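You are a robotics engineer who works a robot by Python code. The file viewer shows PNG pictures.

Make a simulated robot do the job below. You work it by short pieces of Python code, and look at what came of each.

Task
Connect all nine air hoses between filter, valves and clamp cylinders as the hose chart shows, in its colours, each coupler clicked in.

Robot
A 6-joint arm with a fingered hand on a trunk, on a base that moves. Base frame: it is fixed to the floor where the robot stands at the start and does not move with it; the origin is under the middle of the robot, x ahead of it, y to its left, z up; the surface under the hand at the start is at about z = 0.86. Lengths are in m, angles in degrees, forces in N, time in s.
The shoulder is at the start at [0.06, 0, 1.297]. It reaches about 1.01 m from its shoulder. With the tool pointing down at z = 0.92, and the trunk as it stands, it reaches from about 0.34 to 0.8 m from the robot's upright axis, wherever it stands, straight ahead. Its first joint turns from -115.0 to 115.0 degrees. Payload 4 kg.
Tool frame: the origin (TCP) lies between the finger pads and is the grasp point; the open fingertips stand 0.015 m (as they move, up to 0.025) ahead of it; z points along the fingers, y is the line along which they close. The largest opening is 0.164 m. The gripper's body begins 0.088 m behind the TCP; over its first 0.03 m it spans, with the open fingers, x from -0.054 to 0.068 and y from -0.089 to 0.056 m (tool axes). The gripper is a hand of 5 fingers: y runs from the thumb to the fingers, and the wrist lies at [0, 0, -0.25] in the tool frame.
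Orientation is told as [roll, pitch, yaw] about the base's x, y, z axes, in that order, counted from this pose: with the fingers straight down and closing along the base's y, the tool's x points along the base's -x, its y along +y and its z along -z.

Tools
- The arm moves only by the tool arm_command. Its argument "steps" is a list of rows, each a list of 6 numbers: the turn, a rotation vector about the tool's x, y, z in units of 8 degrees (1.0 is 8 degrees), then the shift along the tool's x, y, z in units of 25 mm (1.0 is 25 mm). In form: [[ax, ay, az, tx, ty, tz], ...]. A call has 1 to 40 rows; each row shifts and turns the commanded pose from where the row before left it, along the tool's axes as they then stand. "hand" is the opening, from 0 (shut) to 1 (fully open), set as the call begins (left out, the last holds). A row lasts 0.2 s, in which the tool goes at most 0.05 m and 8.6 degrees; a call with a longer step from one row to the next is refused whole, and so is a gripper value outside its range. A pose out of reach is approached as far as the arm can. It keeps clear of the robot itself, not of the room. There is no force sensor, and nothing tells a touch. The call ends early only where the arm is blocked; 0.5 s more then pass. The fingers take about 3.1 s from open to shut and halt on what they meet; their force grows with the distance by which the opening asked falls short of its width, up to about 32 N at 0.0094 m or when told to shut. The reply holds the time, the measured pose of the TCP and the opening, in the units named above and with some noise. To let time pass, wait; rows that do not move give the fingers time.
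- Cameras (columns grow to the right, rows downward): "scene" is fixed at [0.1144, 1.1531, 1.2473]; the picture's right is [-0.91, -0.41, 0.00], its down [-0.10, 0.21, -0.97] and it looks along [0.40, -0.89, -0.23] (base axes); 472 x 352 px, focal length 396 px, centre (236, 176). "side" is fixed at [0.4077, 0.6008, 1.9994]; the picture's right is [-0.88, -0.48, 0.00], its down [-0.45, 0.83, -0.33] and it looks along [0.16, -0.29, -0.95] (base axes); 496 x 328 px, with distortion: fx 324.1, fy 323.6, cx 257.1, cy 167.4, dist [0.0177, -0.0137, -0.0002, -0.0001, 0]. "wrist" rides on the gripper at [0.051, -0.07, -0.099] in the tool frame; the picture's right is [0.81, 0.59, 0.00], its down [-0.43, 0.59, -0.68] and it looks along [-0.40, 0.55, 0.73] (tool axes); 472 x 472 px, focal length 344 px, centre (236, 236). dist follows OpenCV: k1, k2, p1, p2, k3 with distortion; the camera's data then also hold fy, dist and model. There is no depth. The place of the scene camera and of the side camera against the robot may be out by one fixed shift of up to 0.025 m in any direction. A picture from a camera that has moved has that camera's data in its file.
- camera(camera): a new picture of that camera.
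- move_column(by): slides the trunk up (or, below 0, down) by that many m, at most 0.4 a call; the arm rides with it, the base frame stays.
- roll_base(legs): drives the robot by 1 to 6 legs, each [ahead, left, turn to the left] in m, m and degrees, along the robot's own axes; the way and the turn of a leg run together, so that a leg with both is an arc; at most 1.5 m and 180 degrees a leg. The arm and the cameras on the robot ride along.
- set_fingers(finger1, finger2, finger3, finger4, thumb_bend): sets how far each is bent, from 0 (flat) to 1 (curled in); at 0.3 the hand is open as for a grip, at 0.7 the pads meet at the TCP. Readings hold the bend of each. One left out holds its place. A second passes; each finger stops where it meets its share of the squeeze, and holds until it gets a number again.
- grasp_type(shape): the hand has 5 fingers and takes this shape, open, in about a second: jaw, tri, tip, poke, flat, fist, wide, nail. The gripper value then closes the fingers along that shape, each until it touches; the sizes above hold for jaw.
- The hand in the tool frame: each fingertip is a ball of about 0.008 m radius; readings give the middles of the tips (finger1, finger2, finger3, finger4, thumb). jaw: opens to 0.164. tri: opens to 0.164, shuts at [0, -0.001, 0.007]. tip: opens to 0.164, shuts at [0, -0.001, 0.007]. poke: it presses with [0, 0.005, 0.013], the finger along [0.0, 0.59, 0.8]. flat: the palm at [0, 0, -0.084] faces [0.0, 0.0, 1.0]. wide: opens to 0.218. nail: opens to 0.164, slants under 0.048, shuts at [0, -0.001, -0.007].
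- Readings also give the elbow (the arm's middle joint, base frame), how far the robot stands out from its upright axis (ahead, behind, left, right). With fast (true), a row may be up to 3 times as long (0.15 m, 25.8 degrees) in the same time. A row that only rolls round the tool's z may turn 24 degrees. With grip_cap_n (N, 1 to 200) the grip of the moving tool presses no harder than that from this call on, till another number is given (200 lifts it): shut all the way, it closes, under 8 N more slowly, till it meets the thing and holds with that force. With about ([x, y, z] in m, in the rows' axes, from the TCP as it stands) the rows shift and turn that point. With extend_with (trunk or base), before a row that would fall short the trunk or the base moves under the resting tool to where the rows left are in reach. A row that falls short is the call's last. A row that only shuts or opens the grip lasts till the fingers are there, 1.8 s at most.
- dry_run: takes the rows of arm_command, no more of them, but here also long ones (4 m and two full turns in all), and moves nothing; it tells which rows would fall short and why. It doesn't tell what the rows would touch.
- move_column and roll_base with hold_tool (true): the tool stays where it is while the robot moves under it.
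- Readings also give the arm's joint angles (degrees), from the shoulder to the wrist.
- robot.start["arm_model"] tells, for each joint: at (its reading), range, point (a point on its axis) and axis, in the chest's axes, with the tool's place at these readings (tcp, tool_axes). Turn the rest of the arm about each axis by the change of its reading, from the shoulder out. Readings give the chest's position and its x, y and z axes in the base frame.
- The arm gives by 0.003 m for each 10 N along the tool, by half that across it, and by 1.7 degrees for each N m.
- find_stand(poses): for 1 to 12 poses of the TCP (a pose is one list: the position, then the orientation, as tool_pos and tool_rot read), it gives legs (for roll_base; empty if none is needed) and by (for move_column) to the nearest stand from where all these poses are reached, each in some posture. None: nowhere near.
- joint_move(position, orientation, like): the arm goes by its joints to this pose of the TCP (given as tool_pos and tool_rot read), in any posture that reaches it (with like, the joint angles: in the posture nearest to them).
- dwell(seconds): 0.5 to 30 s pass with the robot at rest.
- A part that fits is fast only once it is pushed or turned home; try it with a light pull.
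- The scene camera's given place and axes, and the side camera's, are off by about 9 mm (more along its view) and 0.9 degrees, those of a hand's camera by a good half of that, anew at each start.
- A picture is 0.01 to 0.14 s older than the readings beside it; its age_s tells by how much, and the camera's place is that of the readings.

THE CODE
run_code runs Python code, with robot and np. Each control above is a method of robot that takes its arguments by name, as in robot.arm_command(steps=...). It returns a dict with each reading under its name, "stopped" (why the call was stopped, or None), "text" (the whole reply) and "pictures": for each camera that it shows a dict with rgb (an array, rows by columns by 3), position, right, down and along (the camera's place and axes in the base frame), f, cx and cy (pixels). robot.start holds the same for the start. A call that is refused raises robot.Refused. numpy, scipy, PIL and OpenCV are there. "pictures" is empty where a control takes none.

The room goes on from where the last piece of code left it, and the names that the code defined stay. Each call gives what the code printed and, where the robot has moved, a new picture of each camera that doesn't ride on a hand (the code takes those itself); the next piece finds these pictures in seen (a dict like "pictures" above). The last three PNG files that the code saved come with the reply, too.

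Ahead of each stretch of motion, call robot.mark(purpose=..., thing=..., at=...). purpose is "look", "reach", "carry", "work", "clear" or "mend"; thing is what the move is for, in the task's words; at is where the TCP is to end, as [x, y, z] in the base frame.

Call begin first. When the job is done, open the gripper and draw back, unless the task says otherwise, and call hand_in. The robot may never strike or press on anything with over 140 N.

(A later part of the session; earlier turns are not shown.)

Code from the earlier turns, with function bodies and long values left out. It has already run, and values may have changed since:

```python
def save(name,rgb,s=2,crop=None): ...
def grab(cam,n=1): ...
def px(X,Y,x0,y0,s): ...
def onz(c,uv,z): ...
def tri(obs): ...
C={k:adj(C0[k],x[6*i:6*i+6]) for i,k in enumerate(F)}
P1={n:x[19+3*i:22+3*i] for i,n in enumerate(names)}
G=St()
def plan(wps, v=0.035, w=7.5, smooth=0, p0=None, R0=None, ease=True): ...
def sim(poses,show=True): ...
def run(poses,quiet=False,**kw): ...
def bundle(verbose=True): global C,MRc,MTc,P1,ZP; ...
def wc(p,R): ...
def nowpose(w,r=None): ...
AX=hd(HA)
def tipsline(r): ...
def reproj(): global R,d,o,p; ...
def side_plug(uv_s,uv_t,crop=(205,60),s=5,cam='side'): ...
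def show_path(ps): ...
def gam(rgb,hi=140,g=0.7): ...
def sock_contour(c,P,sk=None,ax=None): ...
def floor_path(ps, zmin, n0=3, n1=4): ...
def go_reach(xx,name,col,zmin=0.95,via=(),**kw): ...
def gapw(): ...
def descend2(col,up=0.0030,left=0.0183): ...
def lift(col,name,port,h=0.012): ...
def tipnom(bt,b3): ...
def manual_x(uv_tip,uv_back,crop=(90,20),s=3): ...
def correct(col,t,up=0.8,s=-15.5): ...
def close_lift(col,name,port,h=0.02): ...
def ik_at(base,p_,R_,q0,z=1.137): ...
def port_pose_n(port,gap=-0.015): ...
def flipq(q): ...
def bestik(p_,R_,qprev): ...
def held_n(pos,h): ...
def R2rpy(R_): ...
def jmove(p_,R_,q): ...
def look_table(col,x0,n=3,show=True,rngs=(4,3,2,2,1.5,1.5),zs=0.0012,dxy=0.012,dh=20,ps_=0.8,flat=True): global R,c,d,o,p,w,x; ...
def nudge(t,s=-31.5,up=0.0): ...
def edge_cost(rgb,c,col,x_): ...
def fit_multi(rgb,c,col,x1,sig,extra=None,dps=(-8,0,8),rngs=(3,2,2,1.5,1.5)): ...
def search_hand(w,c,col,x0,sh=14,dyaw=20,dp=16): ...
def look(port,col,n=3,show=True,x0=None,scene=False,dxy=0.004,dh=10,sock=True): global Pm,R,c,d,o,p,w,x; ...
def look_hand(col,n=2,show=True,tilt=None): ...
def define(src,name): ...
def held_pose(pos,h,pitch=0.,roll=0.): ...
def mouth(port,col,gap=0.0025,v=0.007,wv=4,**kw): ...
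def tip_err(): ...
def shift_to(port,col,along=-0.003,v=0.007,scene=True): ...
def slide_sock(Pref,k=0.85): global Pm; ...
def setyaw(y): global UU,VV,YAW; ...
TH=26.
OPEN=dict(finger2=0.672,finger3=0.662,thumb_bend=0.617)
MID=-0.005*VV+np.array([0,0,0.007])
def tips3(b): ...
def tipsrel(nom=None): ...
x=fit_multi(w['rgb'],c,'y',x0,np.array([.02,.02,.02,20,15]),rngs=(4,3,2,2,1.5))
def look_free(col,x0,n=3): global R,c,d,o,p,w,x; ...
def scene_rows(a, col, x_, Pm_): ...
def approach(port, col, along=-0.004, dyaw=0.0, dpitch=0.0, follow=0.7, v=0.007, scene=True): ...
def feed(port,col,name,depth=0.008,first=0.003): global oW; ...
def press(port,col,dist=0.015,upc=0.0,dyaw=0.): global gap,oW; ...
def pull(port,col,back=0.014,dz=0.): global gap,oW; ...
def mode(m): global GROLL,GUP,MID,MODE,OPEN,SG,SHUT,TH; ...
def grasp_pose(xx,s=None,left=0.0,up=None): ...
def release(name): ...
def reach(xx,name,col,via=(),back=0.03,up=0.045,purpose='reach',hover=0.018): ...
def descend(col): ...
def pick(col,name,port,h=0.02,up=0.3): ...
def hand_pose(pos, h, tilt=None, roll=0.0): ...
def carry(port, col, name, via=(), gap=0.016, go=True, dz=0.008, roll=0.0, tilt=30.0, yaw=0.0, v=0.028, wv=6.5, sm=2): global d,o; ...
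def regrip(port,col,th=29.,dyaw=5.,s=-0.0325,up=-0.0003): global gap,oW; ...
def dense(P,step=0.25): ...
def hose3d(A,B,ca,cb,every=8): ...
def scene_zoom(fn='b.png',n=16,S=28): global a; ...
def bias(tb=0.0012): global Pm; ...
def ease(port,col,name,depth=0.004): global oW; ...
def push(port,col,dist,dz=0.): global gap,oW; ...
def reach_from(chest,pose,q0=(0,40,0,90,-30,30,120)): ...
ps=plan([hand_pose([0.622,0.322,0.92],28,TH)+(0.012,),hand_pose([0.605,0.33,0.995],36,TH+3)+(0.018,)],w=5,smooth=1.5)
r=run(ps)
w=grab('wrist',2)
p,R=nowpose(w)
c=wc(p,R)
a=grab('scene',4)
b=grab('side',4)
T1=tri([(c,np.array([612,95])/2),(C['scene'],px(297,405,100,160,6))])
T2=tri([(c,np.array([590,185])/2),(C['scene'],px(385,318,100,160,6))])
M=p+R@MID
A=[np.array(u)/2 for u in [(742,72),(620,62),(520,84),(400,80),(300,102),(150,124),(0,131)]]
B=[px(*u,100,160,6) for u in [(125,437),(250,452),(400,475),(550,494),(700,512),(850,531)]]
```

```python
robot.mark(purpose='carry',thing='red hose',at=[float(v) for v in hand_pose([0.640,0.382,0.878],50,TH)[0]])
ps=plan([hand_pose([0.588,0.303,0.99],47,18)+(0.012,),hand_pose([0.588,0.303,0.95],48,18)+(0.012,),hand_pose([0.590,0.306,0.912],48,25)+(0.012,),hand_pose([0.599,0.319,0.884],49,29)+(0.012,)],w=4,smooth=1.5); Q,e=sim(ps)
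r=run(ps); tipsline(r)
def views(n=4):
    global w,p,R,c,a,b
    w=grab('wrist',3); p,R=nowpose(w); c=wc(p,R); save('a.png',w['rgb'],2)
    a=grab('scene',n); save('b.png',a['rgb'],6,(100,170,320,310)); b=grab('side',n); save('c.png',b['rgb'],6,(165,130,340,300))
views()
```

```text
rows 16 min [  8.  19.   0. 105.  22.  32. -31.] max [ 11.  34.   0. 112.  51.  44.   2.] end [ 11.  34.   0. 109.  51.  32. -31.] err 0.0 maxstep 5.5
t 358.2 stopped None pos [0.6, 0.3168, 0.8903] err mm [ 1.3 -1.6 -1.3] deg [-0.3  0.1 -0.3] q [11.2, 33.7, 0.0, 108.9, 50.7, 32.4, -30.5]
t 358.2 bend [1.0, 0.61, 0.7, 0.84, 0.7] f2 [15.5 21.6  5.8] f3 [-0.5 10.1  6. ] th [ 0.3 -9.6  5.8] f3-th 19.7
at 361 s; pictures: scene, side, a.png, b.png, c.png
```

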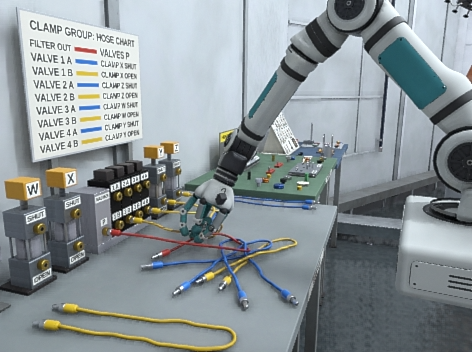

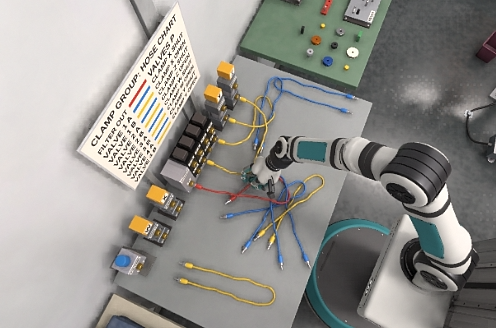

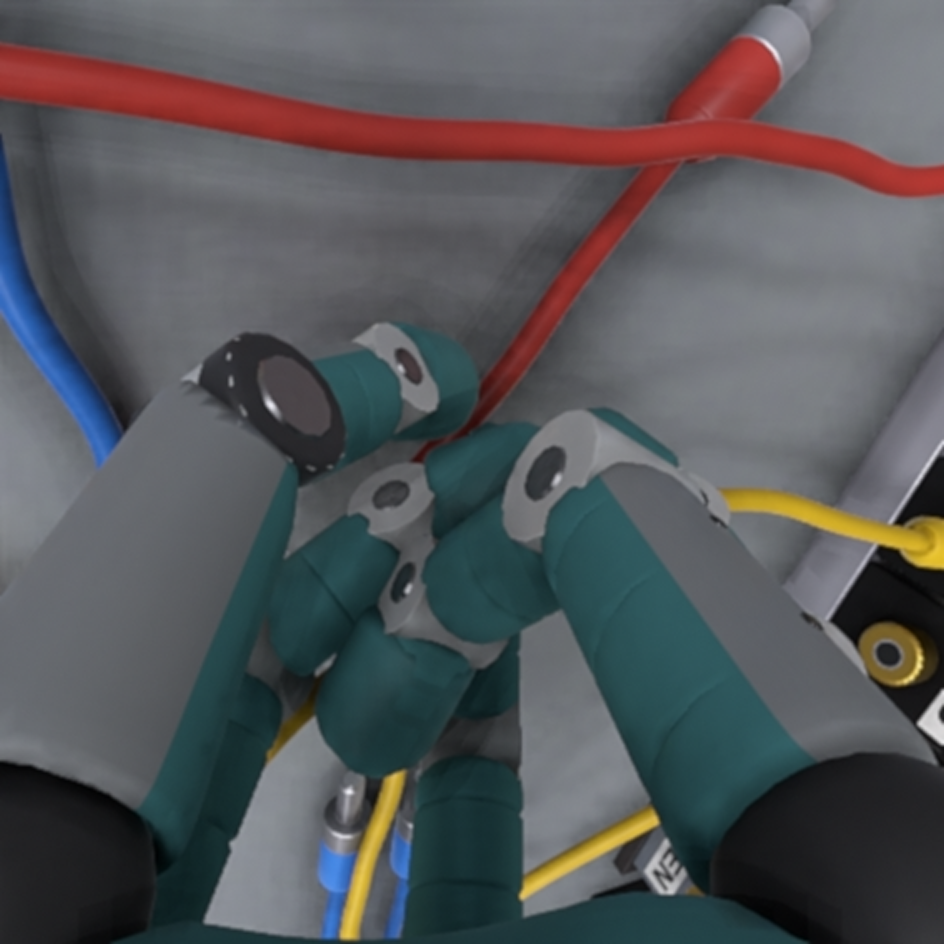

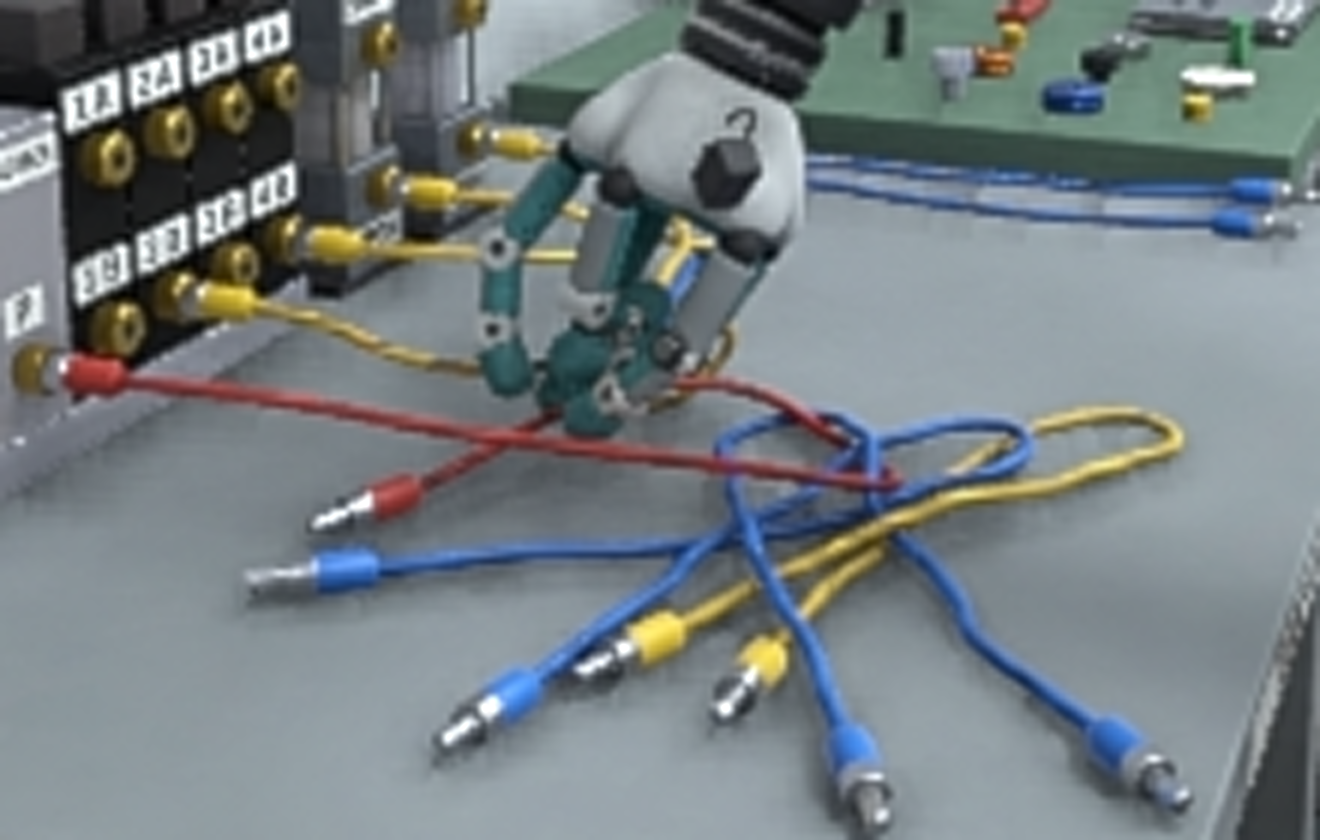

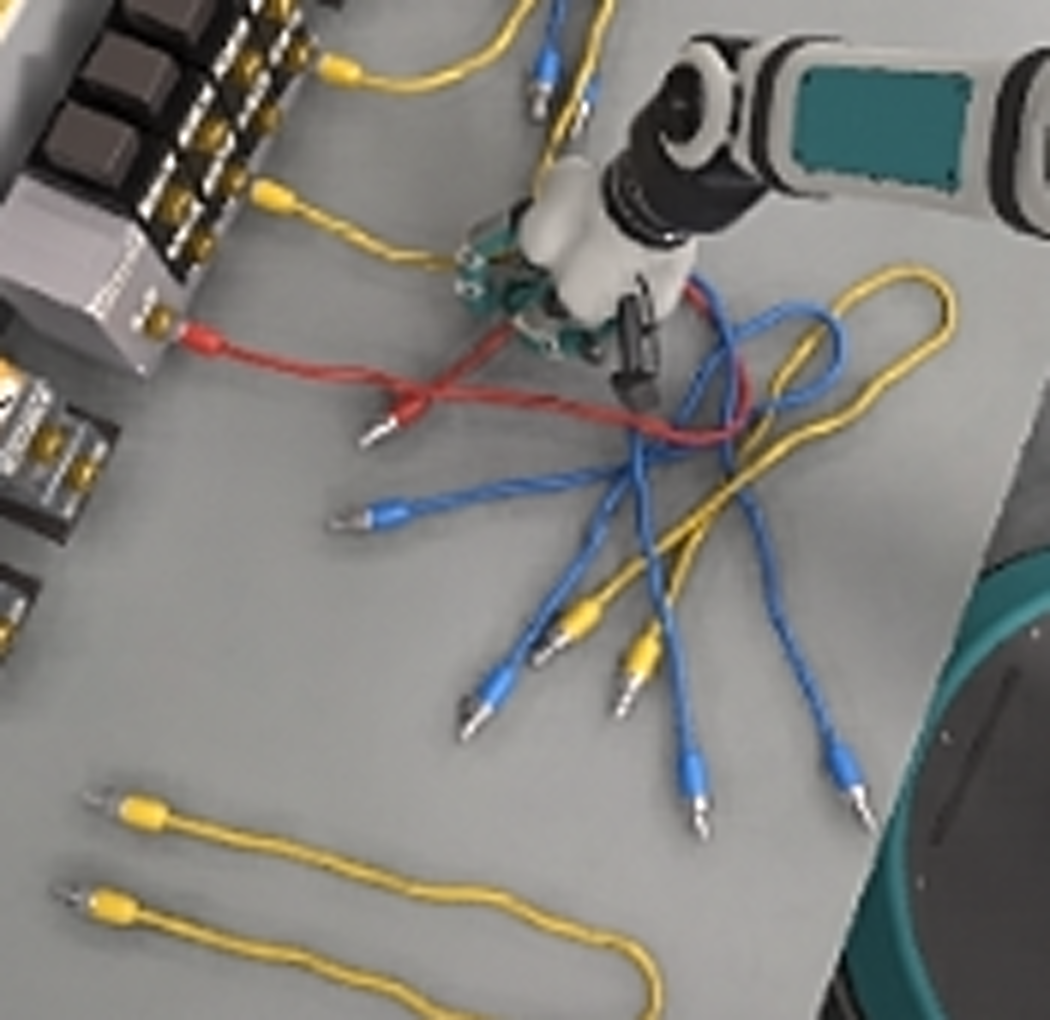

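```python
xx=side_plug((408,408),(362,445),crop=(165,130),s=6); xb=side_plug((388,515),(330,523),crop=(165,130),s=6)
print(onz(c,np.array([755,55])/2,ZP).round(3),onz(c,np.array([680,150])/2,ZP).round(3))
ps=plan([hand_pose([0.622,0.338,0.884],43,29)+(0.012,),hand_pose([0.652,0.378,0.882],47,29)+(0.012,)],w=4,smooth=1.5); Q,e=sim(ps)
r=run(ps); tipsline(r); views()
```

```text
plug [ 0.6425  0.4089  0.8685 69.0744  0.    ] L 0.035
plug [ 0.6252  0.4662  0.8685 36.9143  0.    ] L 0.034
[0.642 0.411 0.869] [0.636 0.387 0.869]
rows 9 min [  4.  34.   0. 101.  48.  29. -30.] max [ 11.  38.   0. 109.  52.  32. -18.] end [  4.  38.   0. 101.  48.  30. -18.] err 0.0 maxstep 3.0
t 365.6 stopped None pos [0.6525, 0.3775, 0.8886] err mm [ 0.9  0.1 -1. ] deg [-0.2 -0.  -0.2] q [3.9, 38.6, 0.0, 100.4, 47.4, 30.3, -18.1]
t 365.6 bend [1.0, 0.61, 0.7, 0.84, 0.7] f2 [15.5 21.6  5.8] f3 [-0.5 10.1  6. ] th [ 0.3 -9.6  5.8] f3-th 19.7
at 366 s; pictures: scene, side, a.png, b.png, c.png
```

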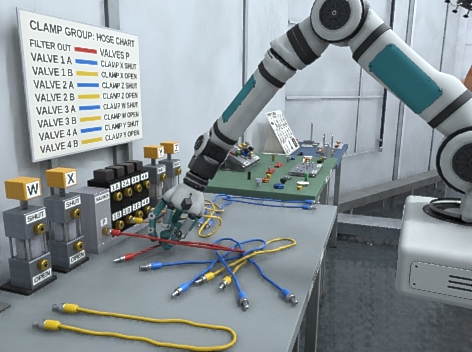

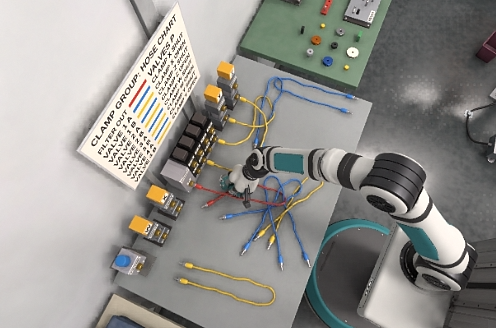

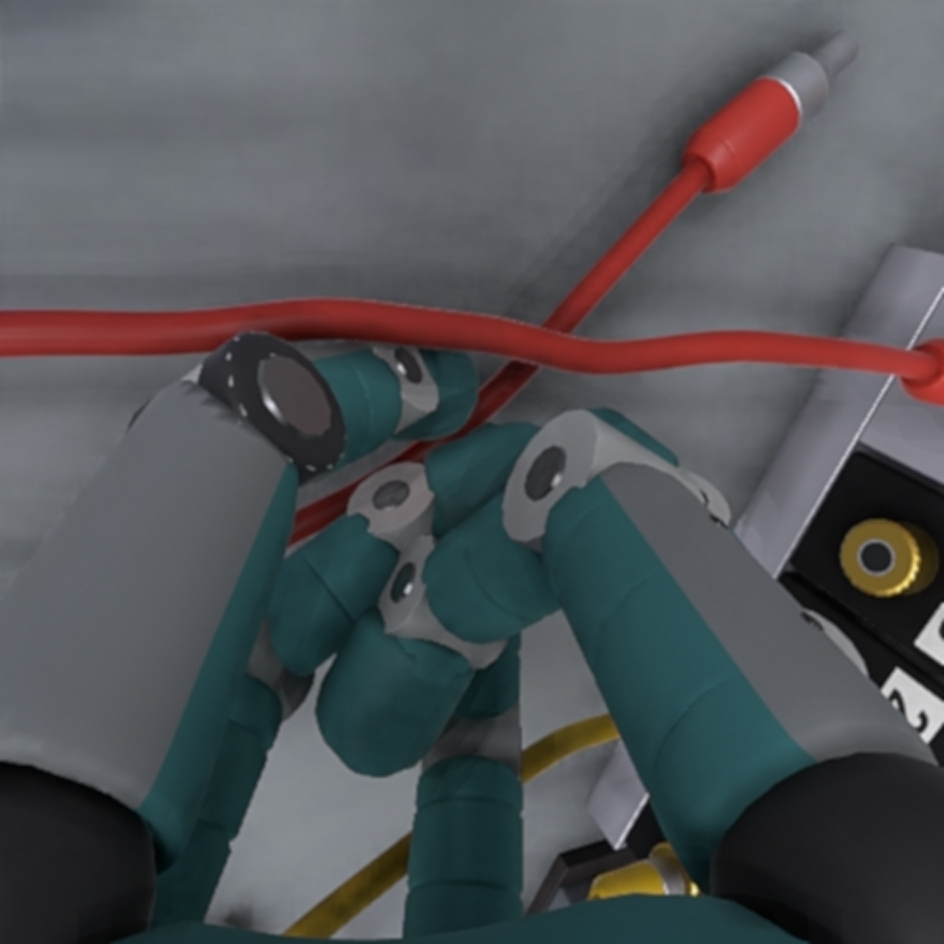

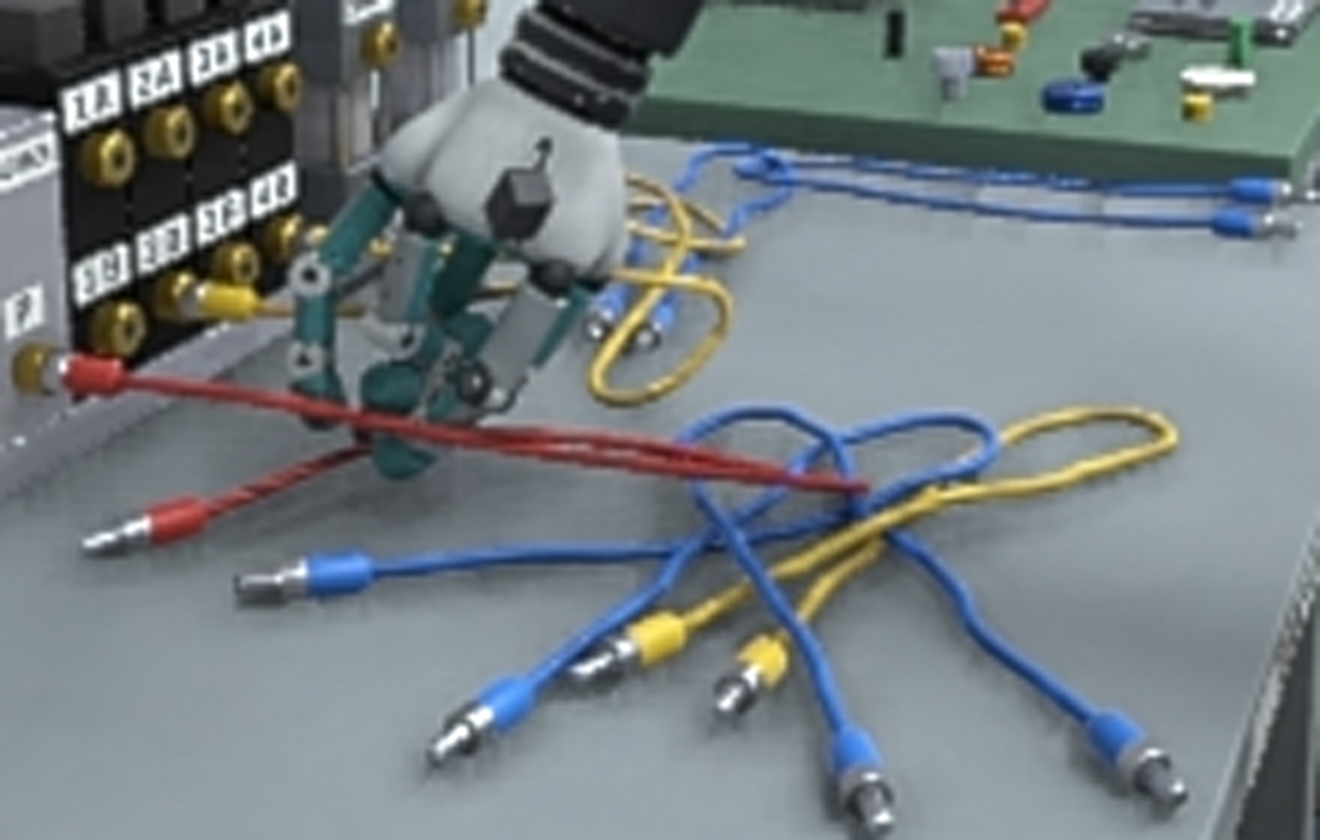

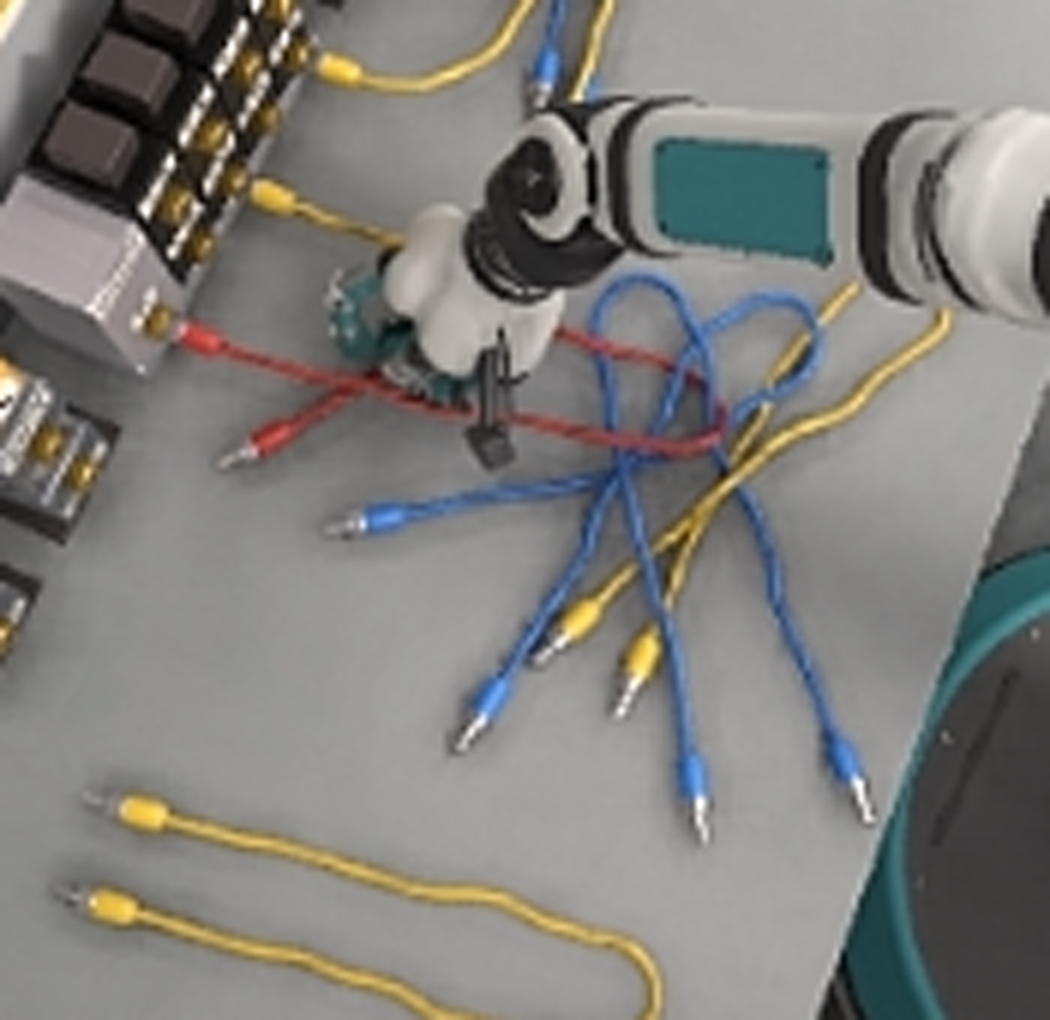

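```python
ps=plan([hand_pose([0.660,0.408,0.880],58,29)+(0.010,)],w=4,smooth=1); Q,e=sim(ps)
r=run(ps); tipsline(r)
robot.mark(purpose='reach',thing='red hose coupler',at=[0.692,0.468,0.878])
r=robot.set_fingers(finger3=OPEN['finger3'],thumb_bend=OPEN['thumb_bend']); G.last=r; tipsline(r); views()
```

```text
rows 5 min [  2.  39.   0.  95.  45.  31. -23.] max [  3.  42.   0. 100.  47.  37. -19.] end [  2.  42.   0.  95.  45.  37. -23.] err 0.0 maxstep 1.6
t 367.2 stopped None pos [0.6614, 0.4086, 0.8863] err mm [ 1.6  1.3 -1.3] deg [-0.4 -0.1  0. ] q [2.1, 41.9, 0.0, 94.7, 44.4, 36.4, -22.9]
t 367.2 bend [1.0, 0.61, 0.7, 0.84, 0.7] f2 [14.6 21.2  6.4] f3 [-0.5 10.1  6. ] th [ 0.3 -9.6  5.8] f3-th 19.7
t 368.5 bend [1.0, 0.61, 0.66, 0.84, 0.68] f2 [14.6 21.2  6.4] f3 [-8.9 12.8  6.8] th [ -0.4 -15.    6.1] f3-th 29.1
at 371 s; pictures: scene, side, a.png, b.png, c.png
```

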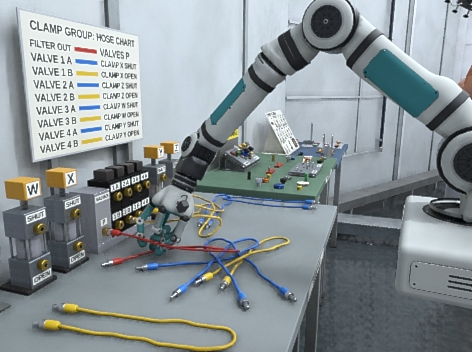

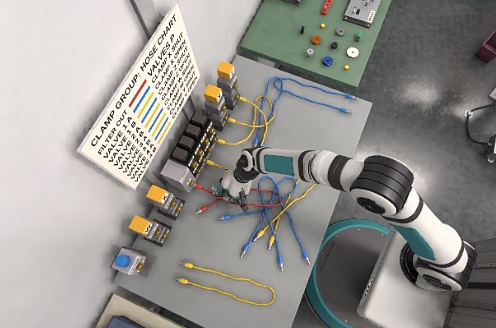

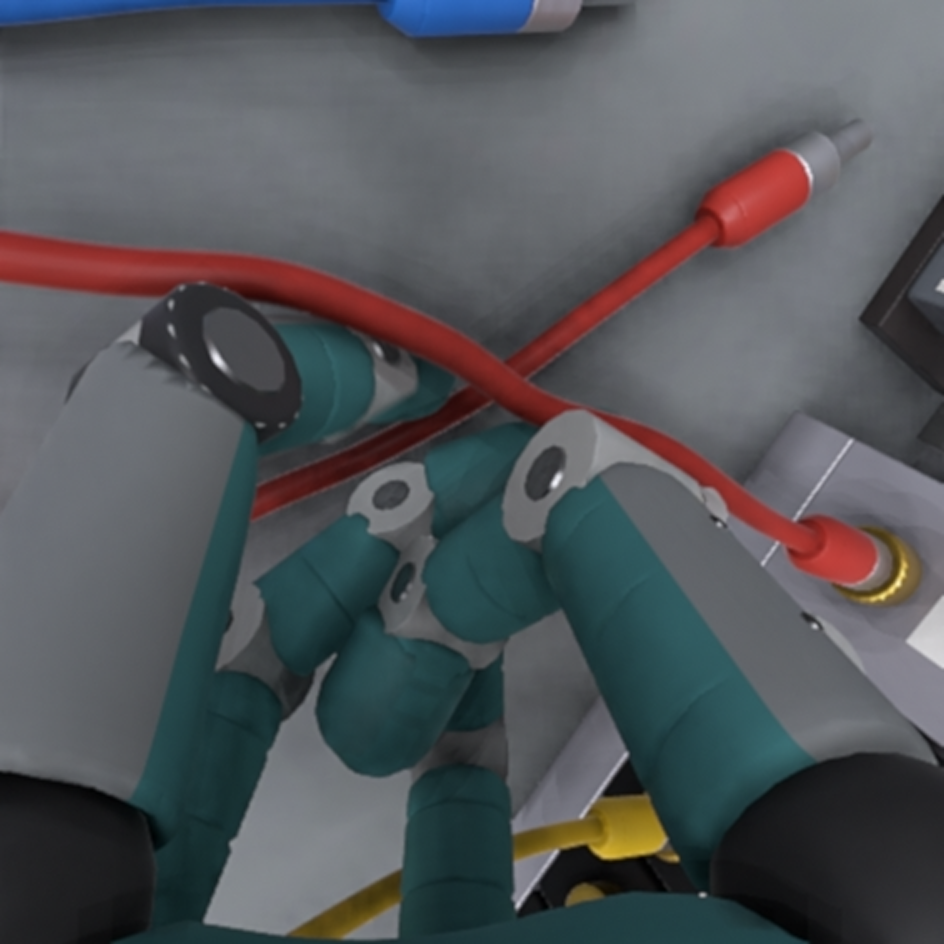

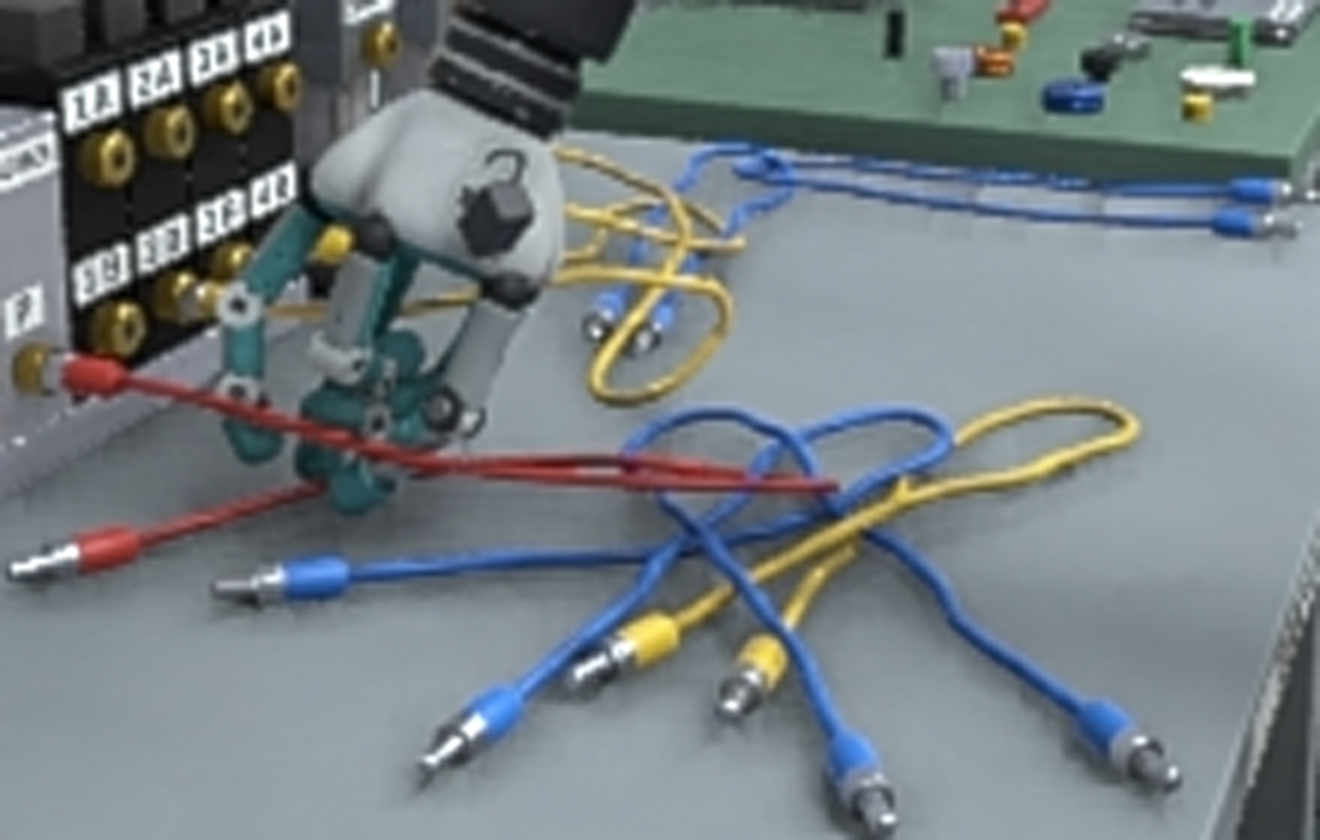

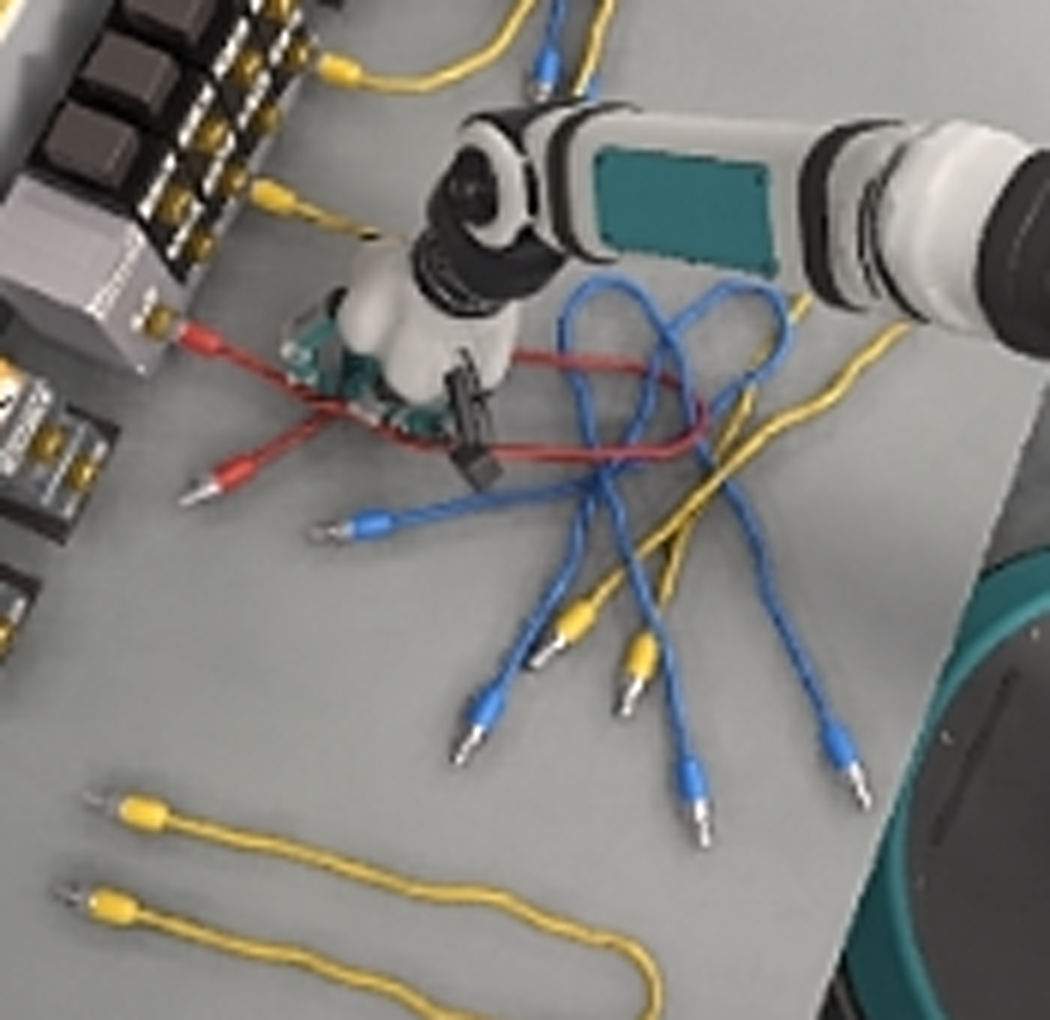

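```python
look_table('r',side_plug((232,476),(180,503),crop=(165,130),s=6),show=False)
K2=[R.T@(tri([(C['scene'],px(*us,100,170,6)),(C['side'],px(*ub,165,130,6))])-p) for us,ub in (((237,302),(293,350)),((235,390),(300,372)))]; print(np.round(K2,3))
for dh in (0,8):
    xx=x.copy(); pg,Rg=grasp_pose(xx); Mg=pg+Rg@MID; pg,Rg=hand_pose(Mg,xx[3]+dh,TH)
    print(dh,Mg.round(3),[(pg+Rg@k).round(3) for k in K2],(pg+Rg@np.array(G.last['fingertips'][1])).round(3))
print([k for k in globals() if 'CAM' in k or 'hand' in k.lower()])
```

```text
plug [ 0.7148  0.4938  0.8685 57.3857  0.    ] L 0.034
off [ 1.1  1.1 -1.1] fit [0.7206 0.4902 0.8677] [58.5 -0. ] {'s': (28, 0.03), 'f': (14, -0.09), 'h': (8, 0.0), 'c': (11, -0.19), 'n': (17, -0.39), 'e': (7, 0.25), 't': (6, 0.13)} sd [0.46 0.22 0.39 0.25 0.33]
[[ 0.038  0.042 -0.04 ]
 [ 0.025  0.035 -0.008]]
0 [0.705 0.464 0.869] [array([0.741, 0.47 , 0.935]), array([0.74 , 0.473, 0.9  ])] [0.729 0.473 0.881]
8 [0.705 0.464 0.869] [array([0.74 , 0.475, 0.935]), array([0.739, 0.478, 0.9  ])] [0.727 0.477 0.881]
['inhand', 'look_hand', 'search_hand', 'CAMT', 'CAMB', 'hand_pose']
at 374 s; pictures: none, as the robot has not moved
```

```python
xx=x.copy(); xx[2]=ZP; pg,Rg=grasp_pose(xx); pre=pg+[0,0,0.018]
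robot.mark(purpose='reach',thing='red hose coupler',at=[float(v) for v in pg])
ps=plan([(G.p+[-0.003,-0.008,0.02],G.R,0.012),(G.p+[0,-0.002,0.058],G.R,0.018),(pre+[-0.002,0.003,0.045],Rg,0.02),(pre+[0,0.002,0.015],Rg,0.015),(pre,Rg,0.012)],smooth=1.3); Q,e=sim(ps)
r=run(ps); tipsline(r); look_table('r',xx); save('c.png',w['rgb'],2); a=grab('scene',4); save('b.png',a['rgb'],6,(80,170,320,310))
```

```text
rows 13 min [ -4.  36.   0.  83.  35.  37. -23.] max [ 3. 47.  0. 96. 44. 42. -7.] end [ -4.  47.   0.  83.  37.  39. -10.] err 0.0 maxstep 3.0
t 377.4 stopped None pos [0.7078, 0.4625, 0.8988] err mm [ 3.3 -1.2  3.4] deg [-0.9 -0.5 -0.2] q [-3.7, 46.8, 0.0, 83.1, 36.5, 38.4, -9.3]
t 377.4 bend [1.0, 0.61, 0.68, 0.84, 0.66] f2 [15.6 20.6  6.2] f3 [-6.1 12.8  5.9] th [ -0.5 -16.    7.9] f3-th 29.4
off [ 3.  -0.2  3.1] fit [0.725  0.4805 0.8677] [54.2 -0.3] {'s': (14, 0.01), 'f': (0, None), 'h': (0, None), 'c': (9, 0.13), 'n': (4, -0.29), 'e': (2, -0.65), 't': (5, 0.32)} sd [0.88 0.17 1.   0.61 0.76]
a.png crop (90, 20, 400, 300) s 3
at 377 s; pictures: scene, side, a.png, c.png, b.png
```

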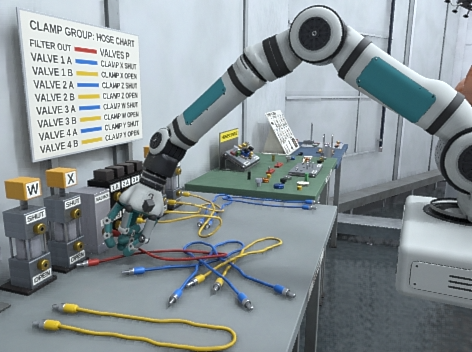

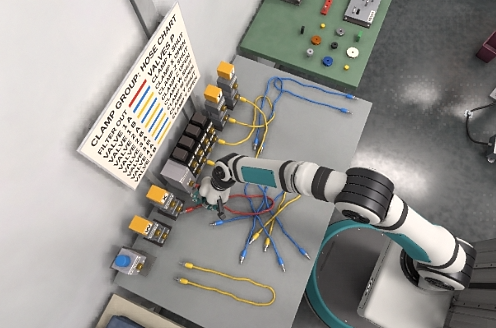

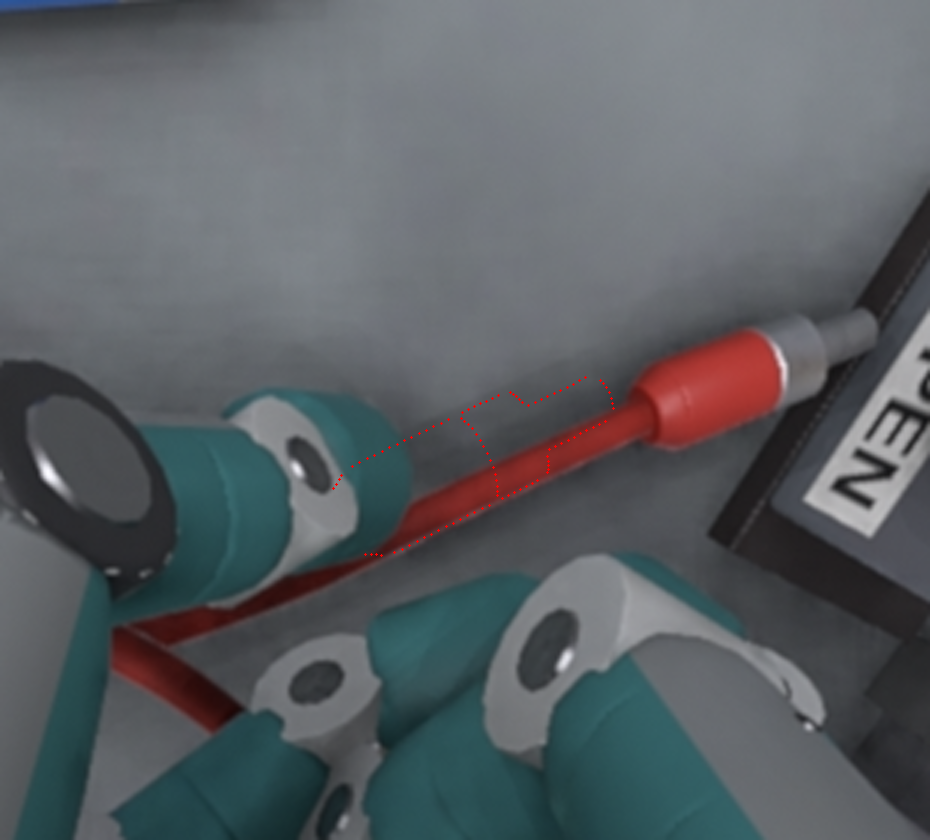

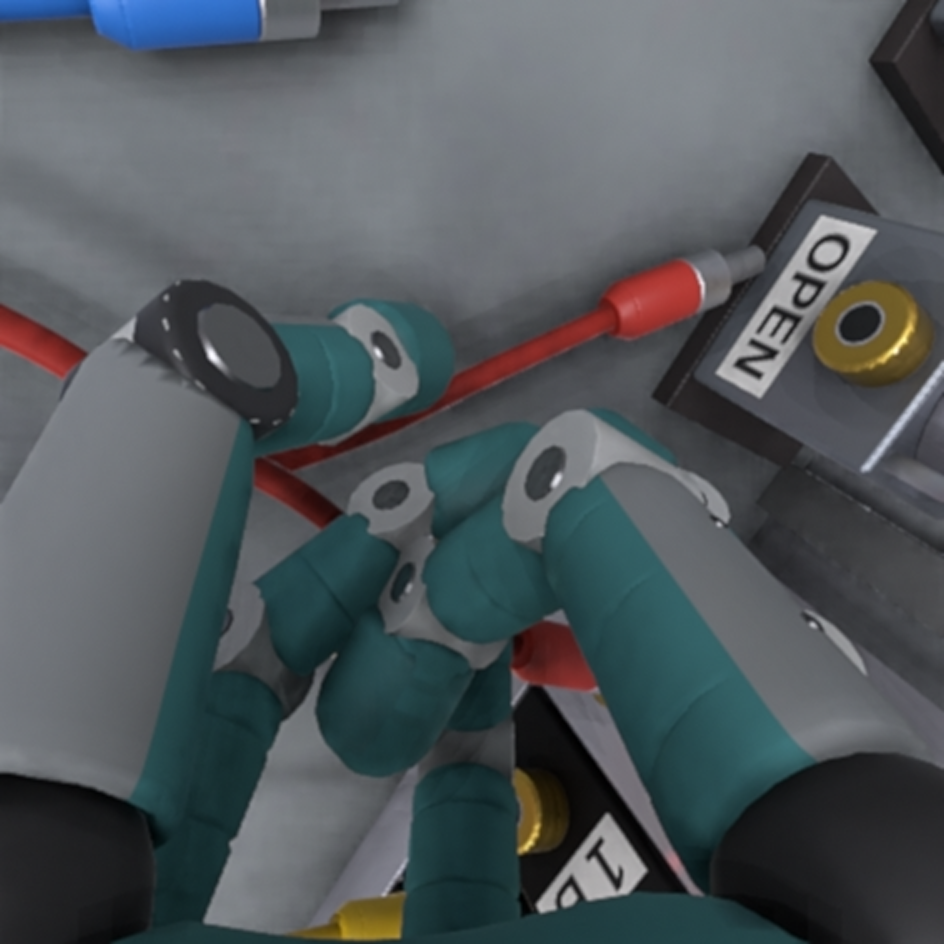

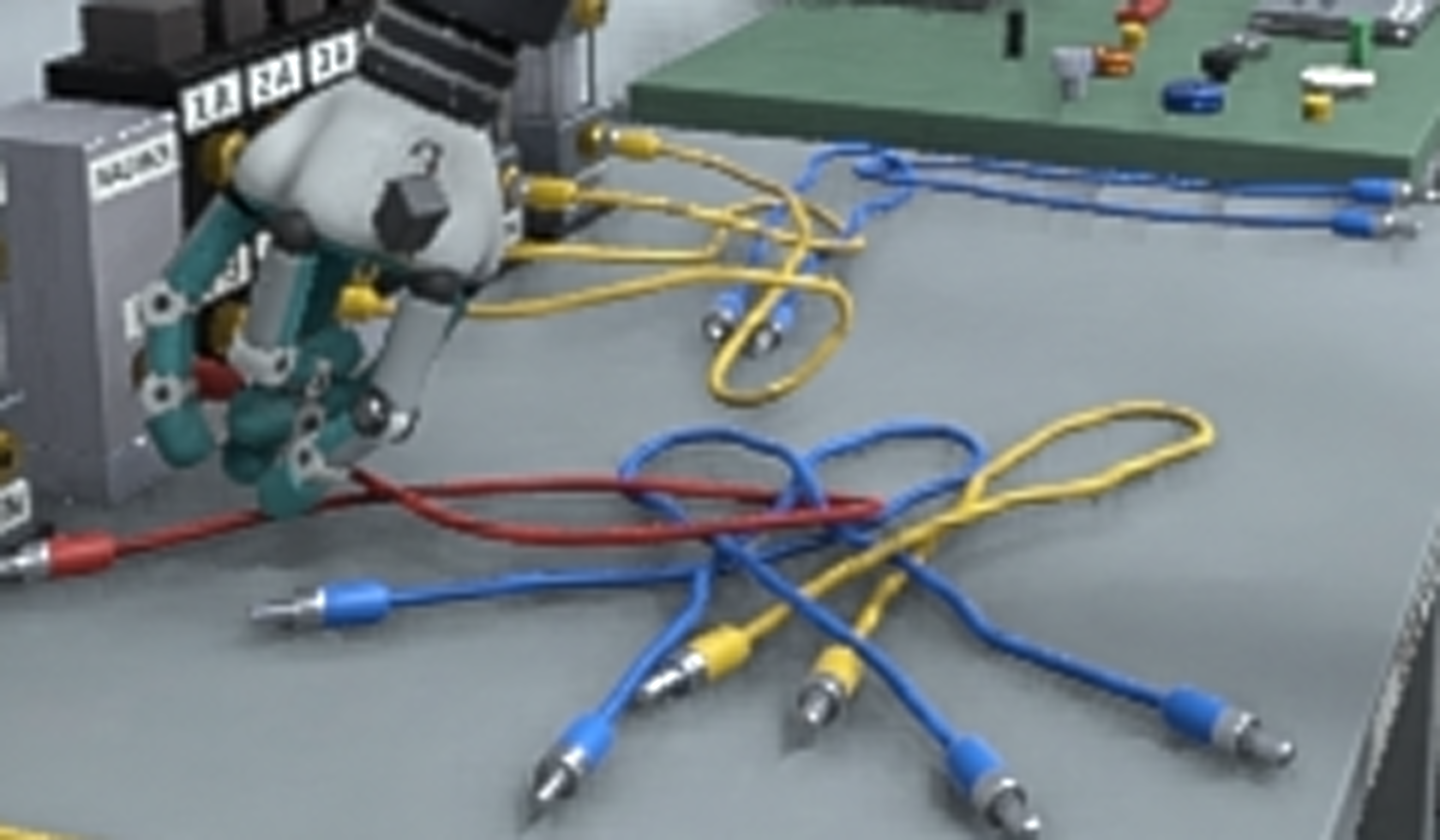

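```python
w=grab('wrist',4); p,R=nowpose(w); c=wc(p,R)
s0=onz(c,np.array([692,288])/2,ZP); s1=onz(c,np.array([615,316])/2,ZP); h=np.degrees(np.arctan2(*(s0-s1)[[1,0]])); print(s0,s1,h)
look_table('r',np.r_[s0,h,0]); 
for u in [(600,322),(530,352),(460,388),(400,422),(300,456)]: print(onz(c,np.array(u)/2,0.8665).round(3),end=' ')
print()
K3=np.array([[-0.036,0.045,-0.035],[-0.021,0.029,-0.007]])
print('now f3 knuckles',(K3@R.T+p).round(3),'P rear',(P1['P']-AX*0.0325).round(3))
print('X base corner',onz(c,np.array([655,397])/2,0.868).round(3),onz(c,np.array([812,155])/2,0.868).round(3))
b=grab('side',6); save('c.png',b['rgb'],6,(165,130,340,300))
```

```text
[0.76578478 0.52056185 0.8685479 ] [0.74942067 0.50291437 0.8685479 ] 47.16094034924427
off [ 3.  -0.2  3.1] fit [0.7633 0.519  0.8685] [48.8  1.1] {'s': (28, 0.0), 'f': (15, 0.29), 'h': (8, -0.03), 'c': (12, -0.24), 'n': (17, 0.01), 'e': (10, -0.58), 't': (7, 0.17)} sd [0.45 0.12 0.42 0.21 0.33]
a.png crop (90, 20, 400, 300) s 3
[0.748 0.5   0.866] [0.735 0.484 0.866] [0.724 0.468 0.866] [0.715 0.454 0.866] [0.698 0.437 0.866] 
now f3 knuckles [[0.735 0.406 0.921]
 [0.73  0.435 0.9  ]] P rear [0.747 0.427 0.91 ]
X base corner [0.78  0.493 0.868] [0.773 0.564 0.868]
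at 377 s; pictures: a.png, c.png
```

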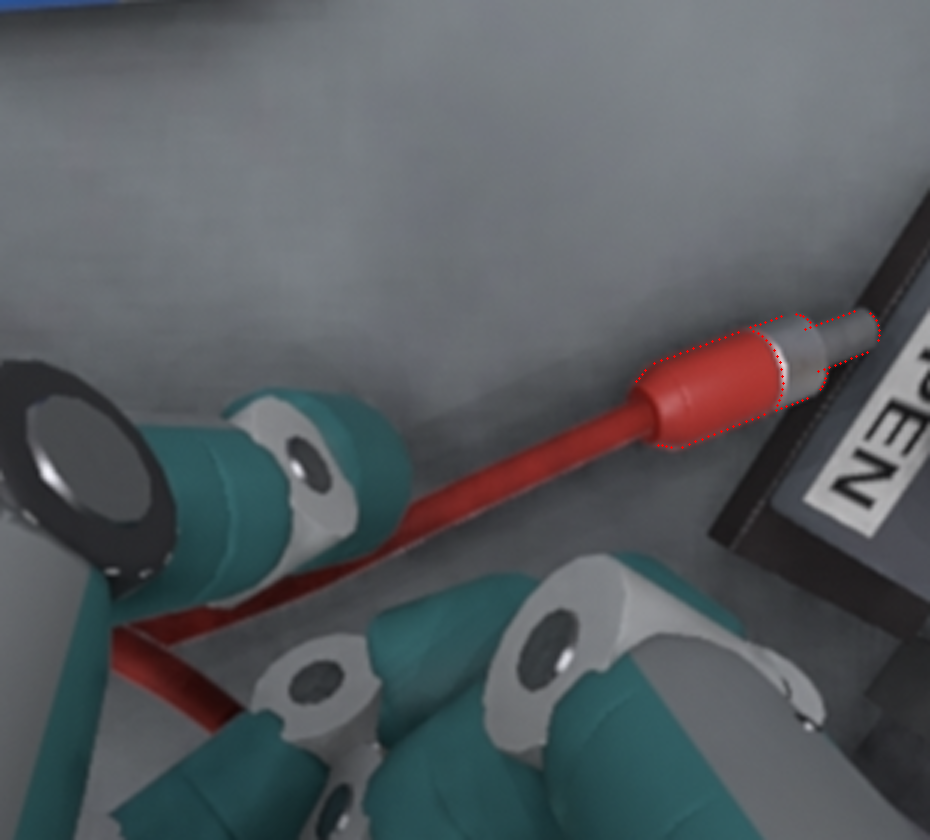

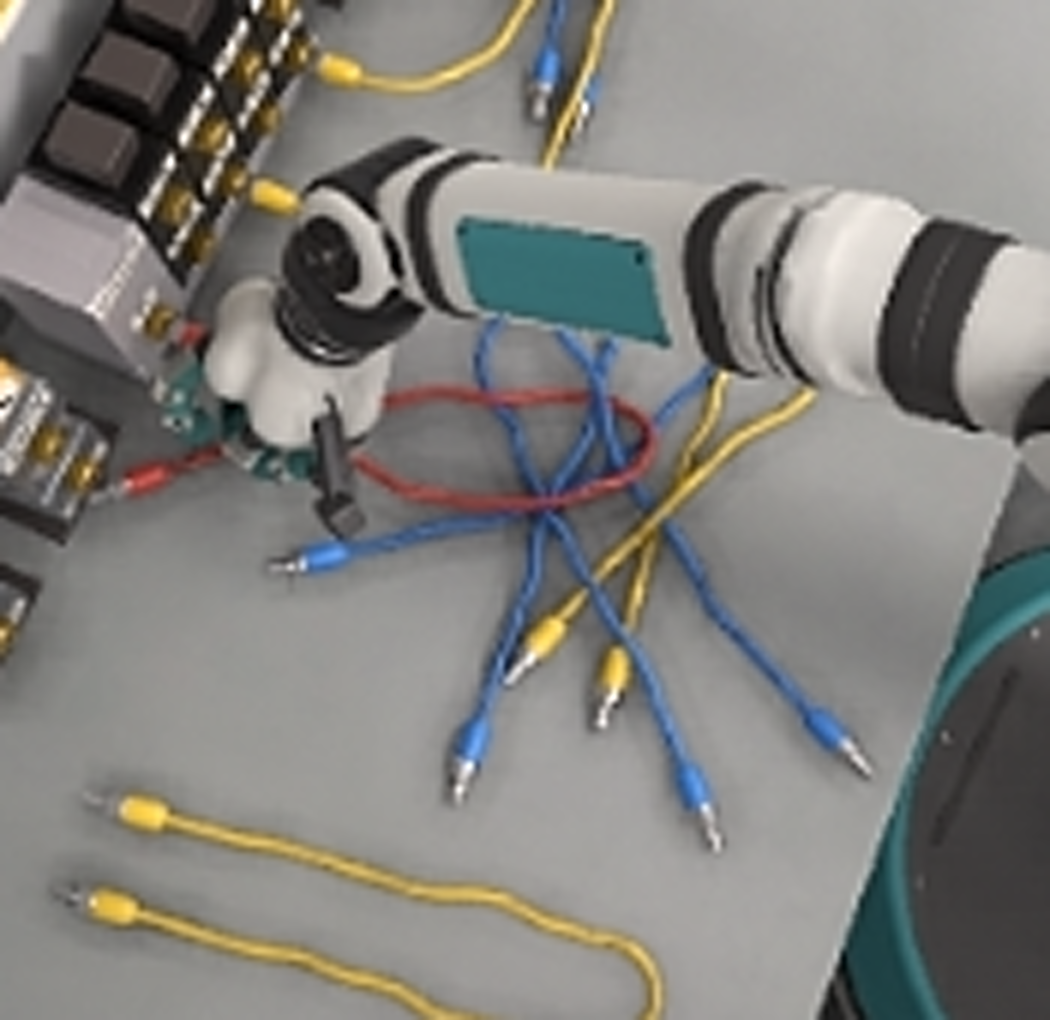

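```python
robot.mark(purpose='mend',thing='red hose coupler',at=[0.68,0.535,0.88])
ps=plan([(G.p+[-0.004,0.006,0.03],G.R,0.012),hand_pose([0.675,0.53,0.945],0,2)+(0.02,)],w=7,smooth=1.5); Q,e=sim(ps)
r=run(ps); r=robot.set_fingers(finger2=0.36); G.last=r; tipsline(r); views(); print(G.last['fingertips'])
```

```text
rows 14 min [-18.  42.   0.  65.  -1.  39. -10.] max [-4. 49.  0. 84. 37. 63. 90.] end [-18.  49.   0.  65.  -1.  63.  90.] err 0.0 maxstep 12.0
t 380.5 stopped None pos [0.6793, 0.5305, 0.9511] err mm [ 1.4  0.7 -1. ] deg [ 0.   0.  -0.2] q [-17.4, 49.1, 0.0, 65.9, -0.6, 62.9, 89.9]
t 381.8 bend [1.0, 0.37, 0.66, 0.84, 0.66] f2 [44.4 61.1  8.4] f3 [-9.2 13.7  7.3] th [ -0.5 -16.    7.9] f3-th 31.0
[[-0.0193, 0.0064, -0.0473], [0.0444, 0.0611, 0.0084], [-0.0092, 0.0137, 0.0073], [0.0122, 0.0039, -0.0165], [-0.0005, -0.016, 0.0079]]
at 382 s; pictures: scene, side, a.png, b.png, c.png
```

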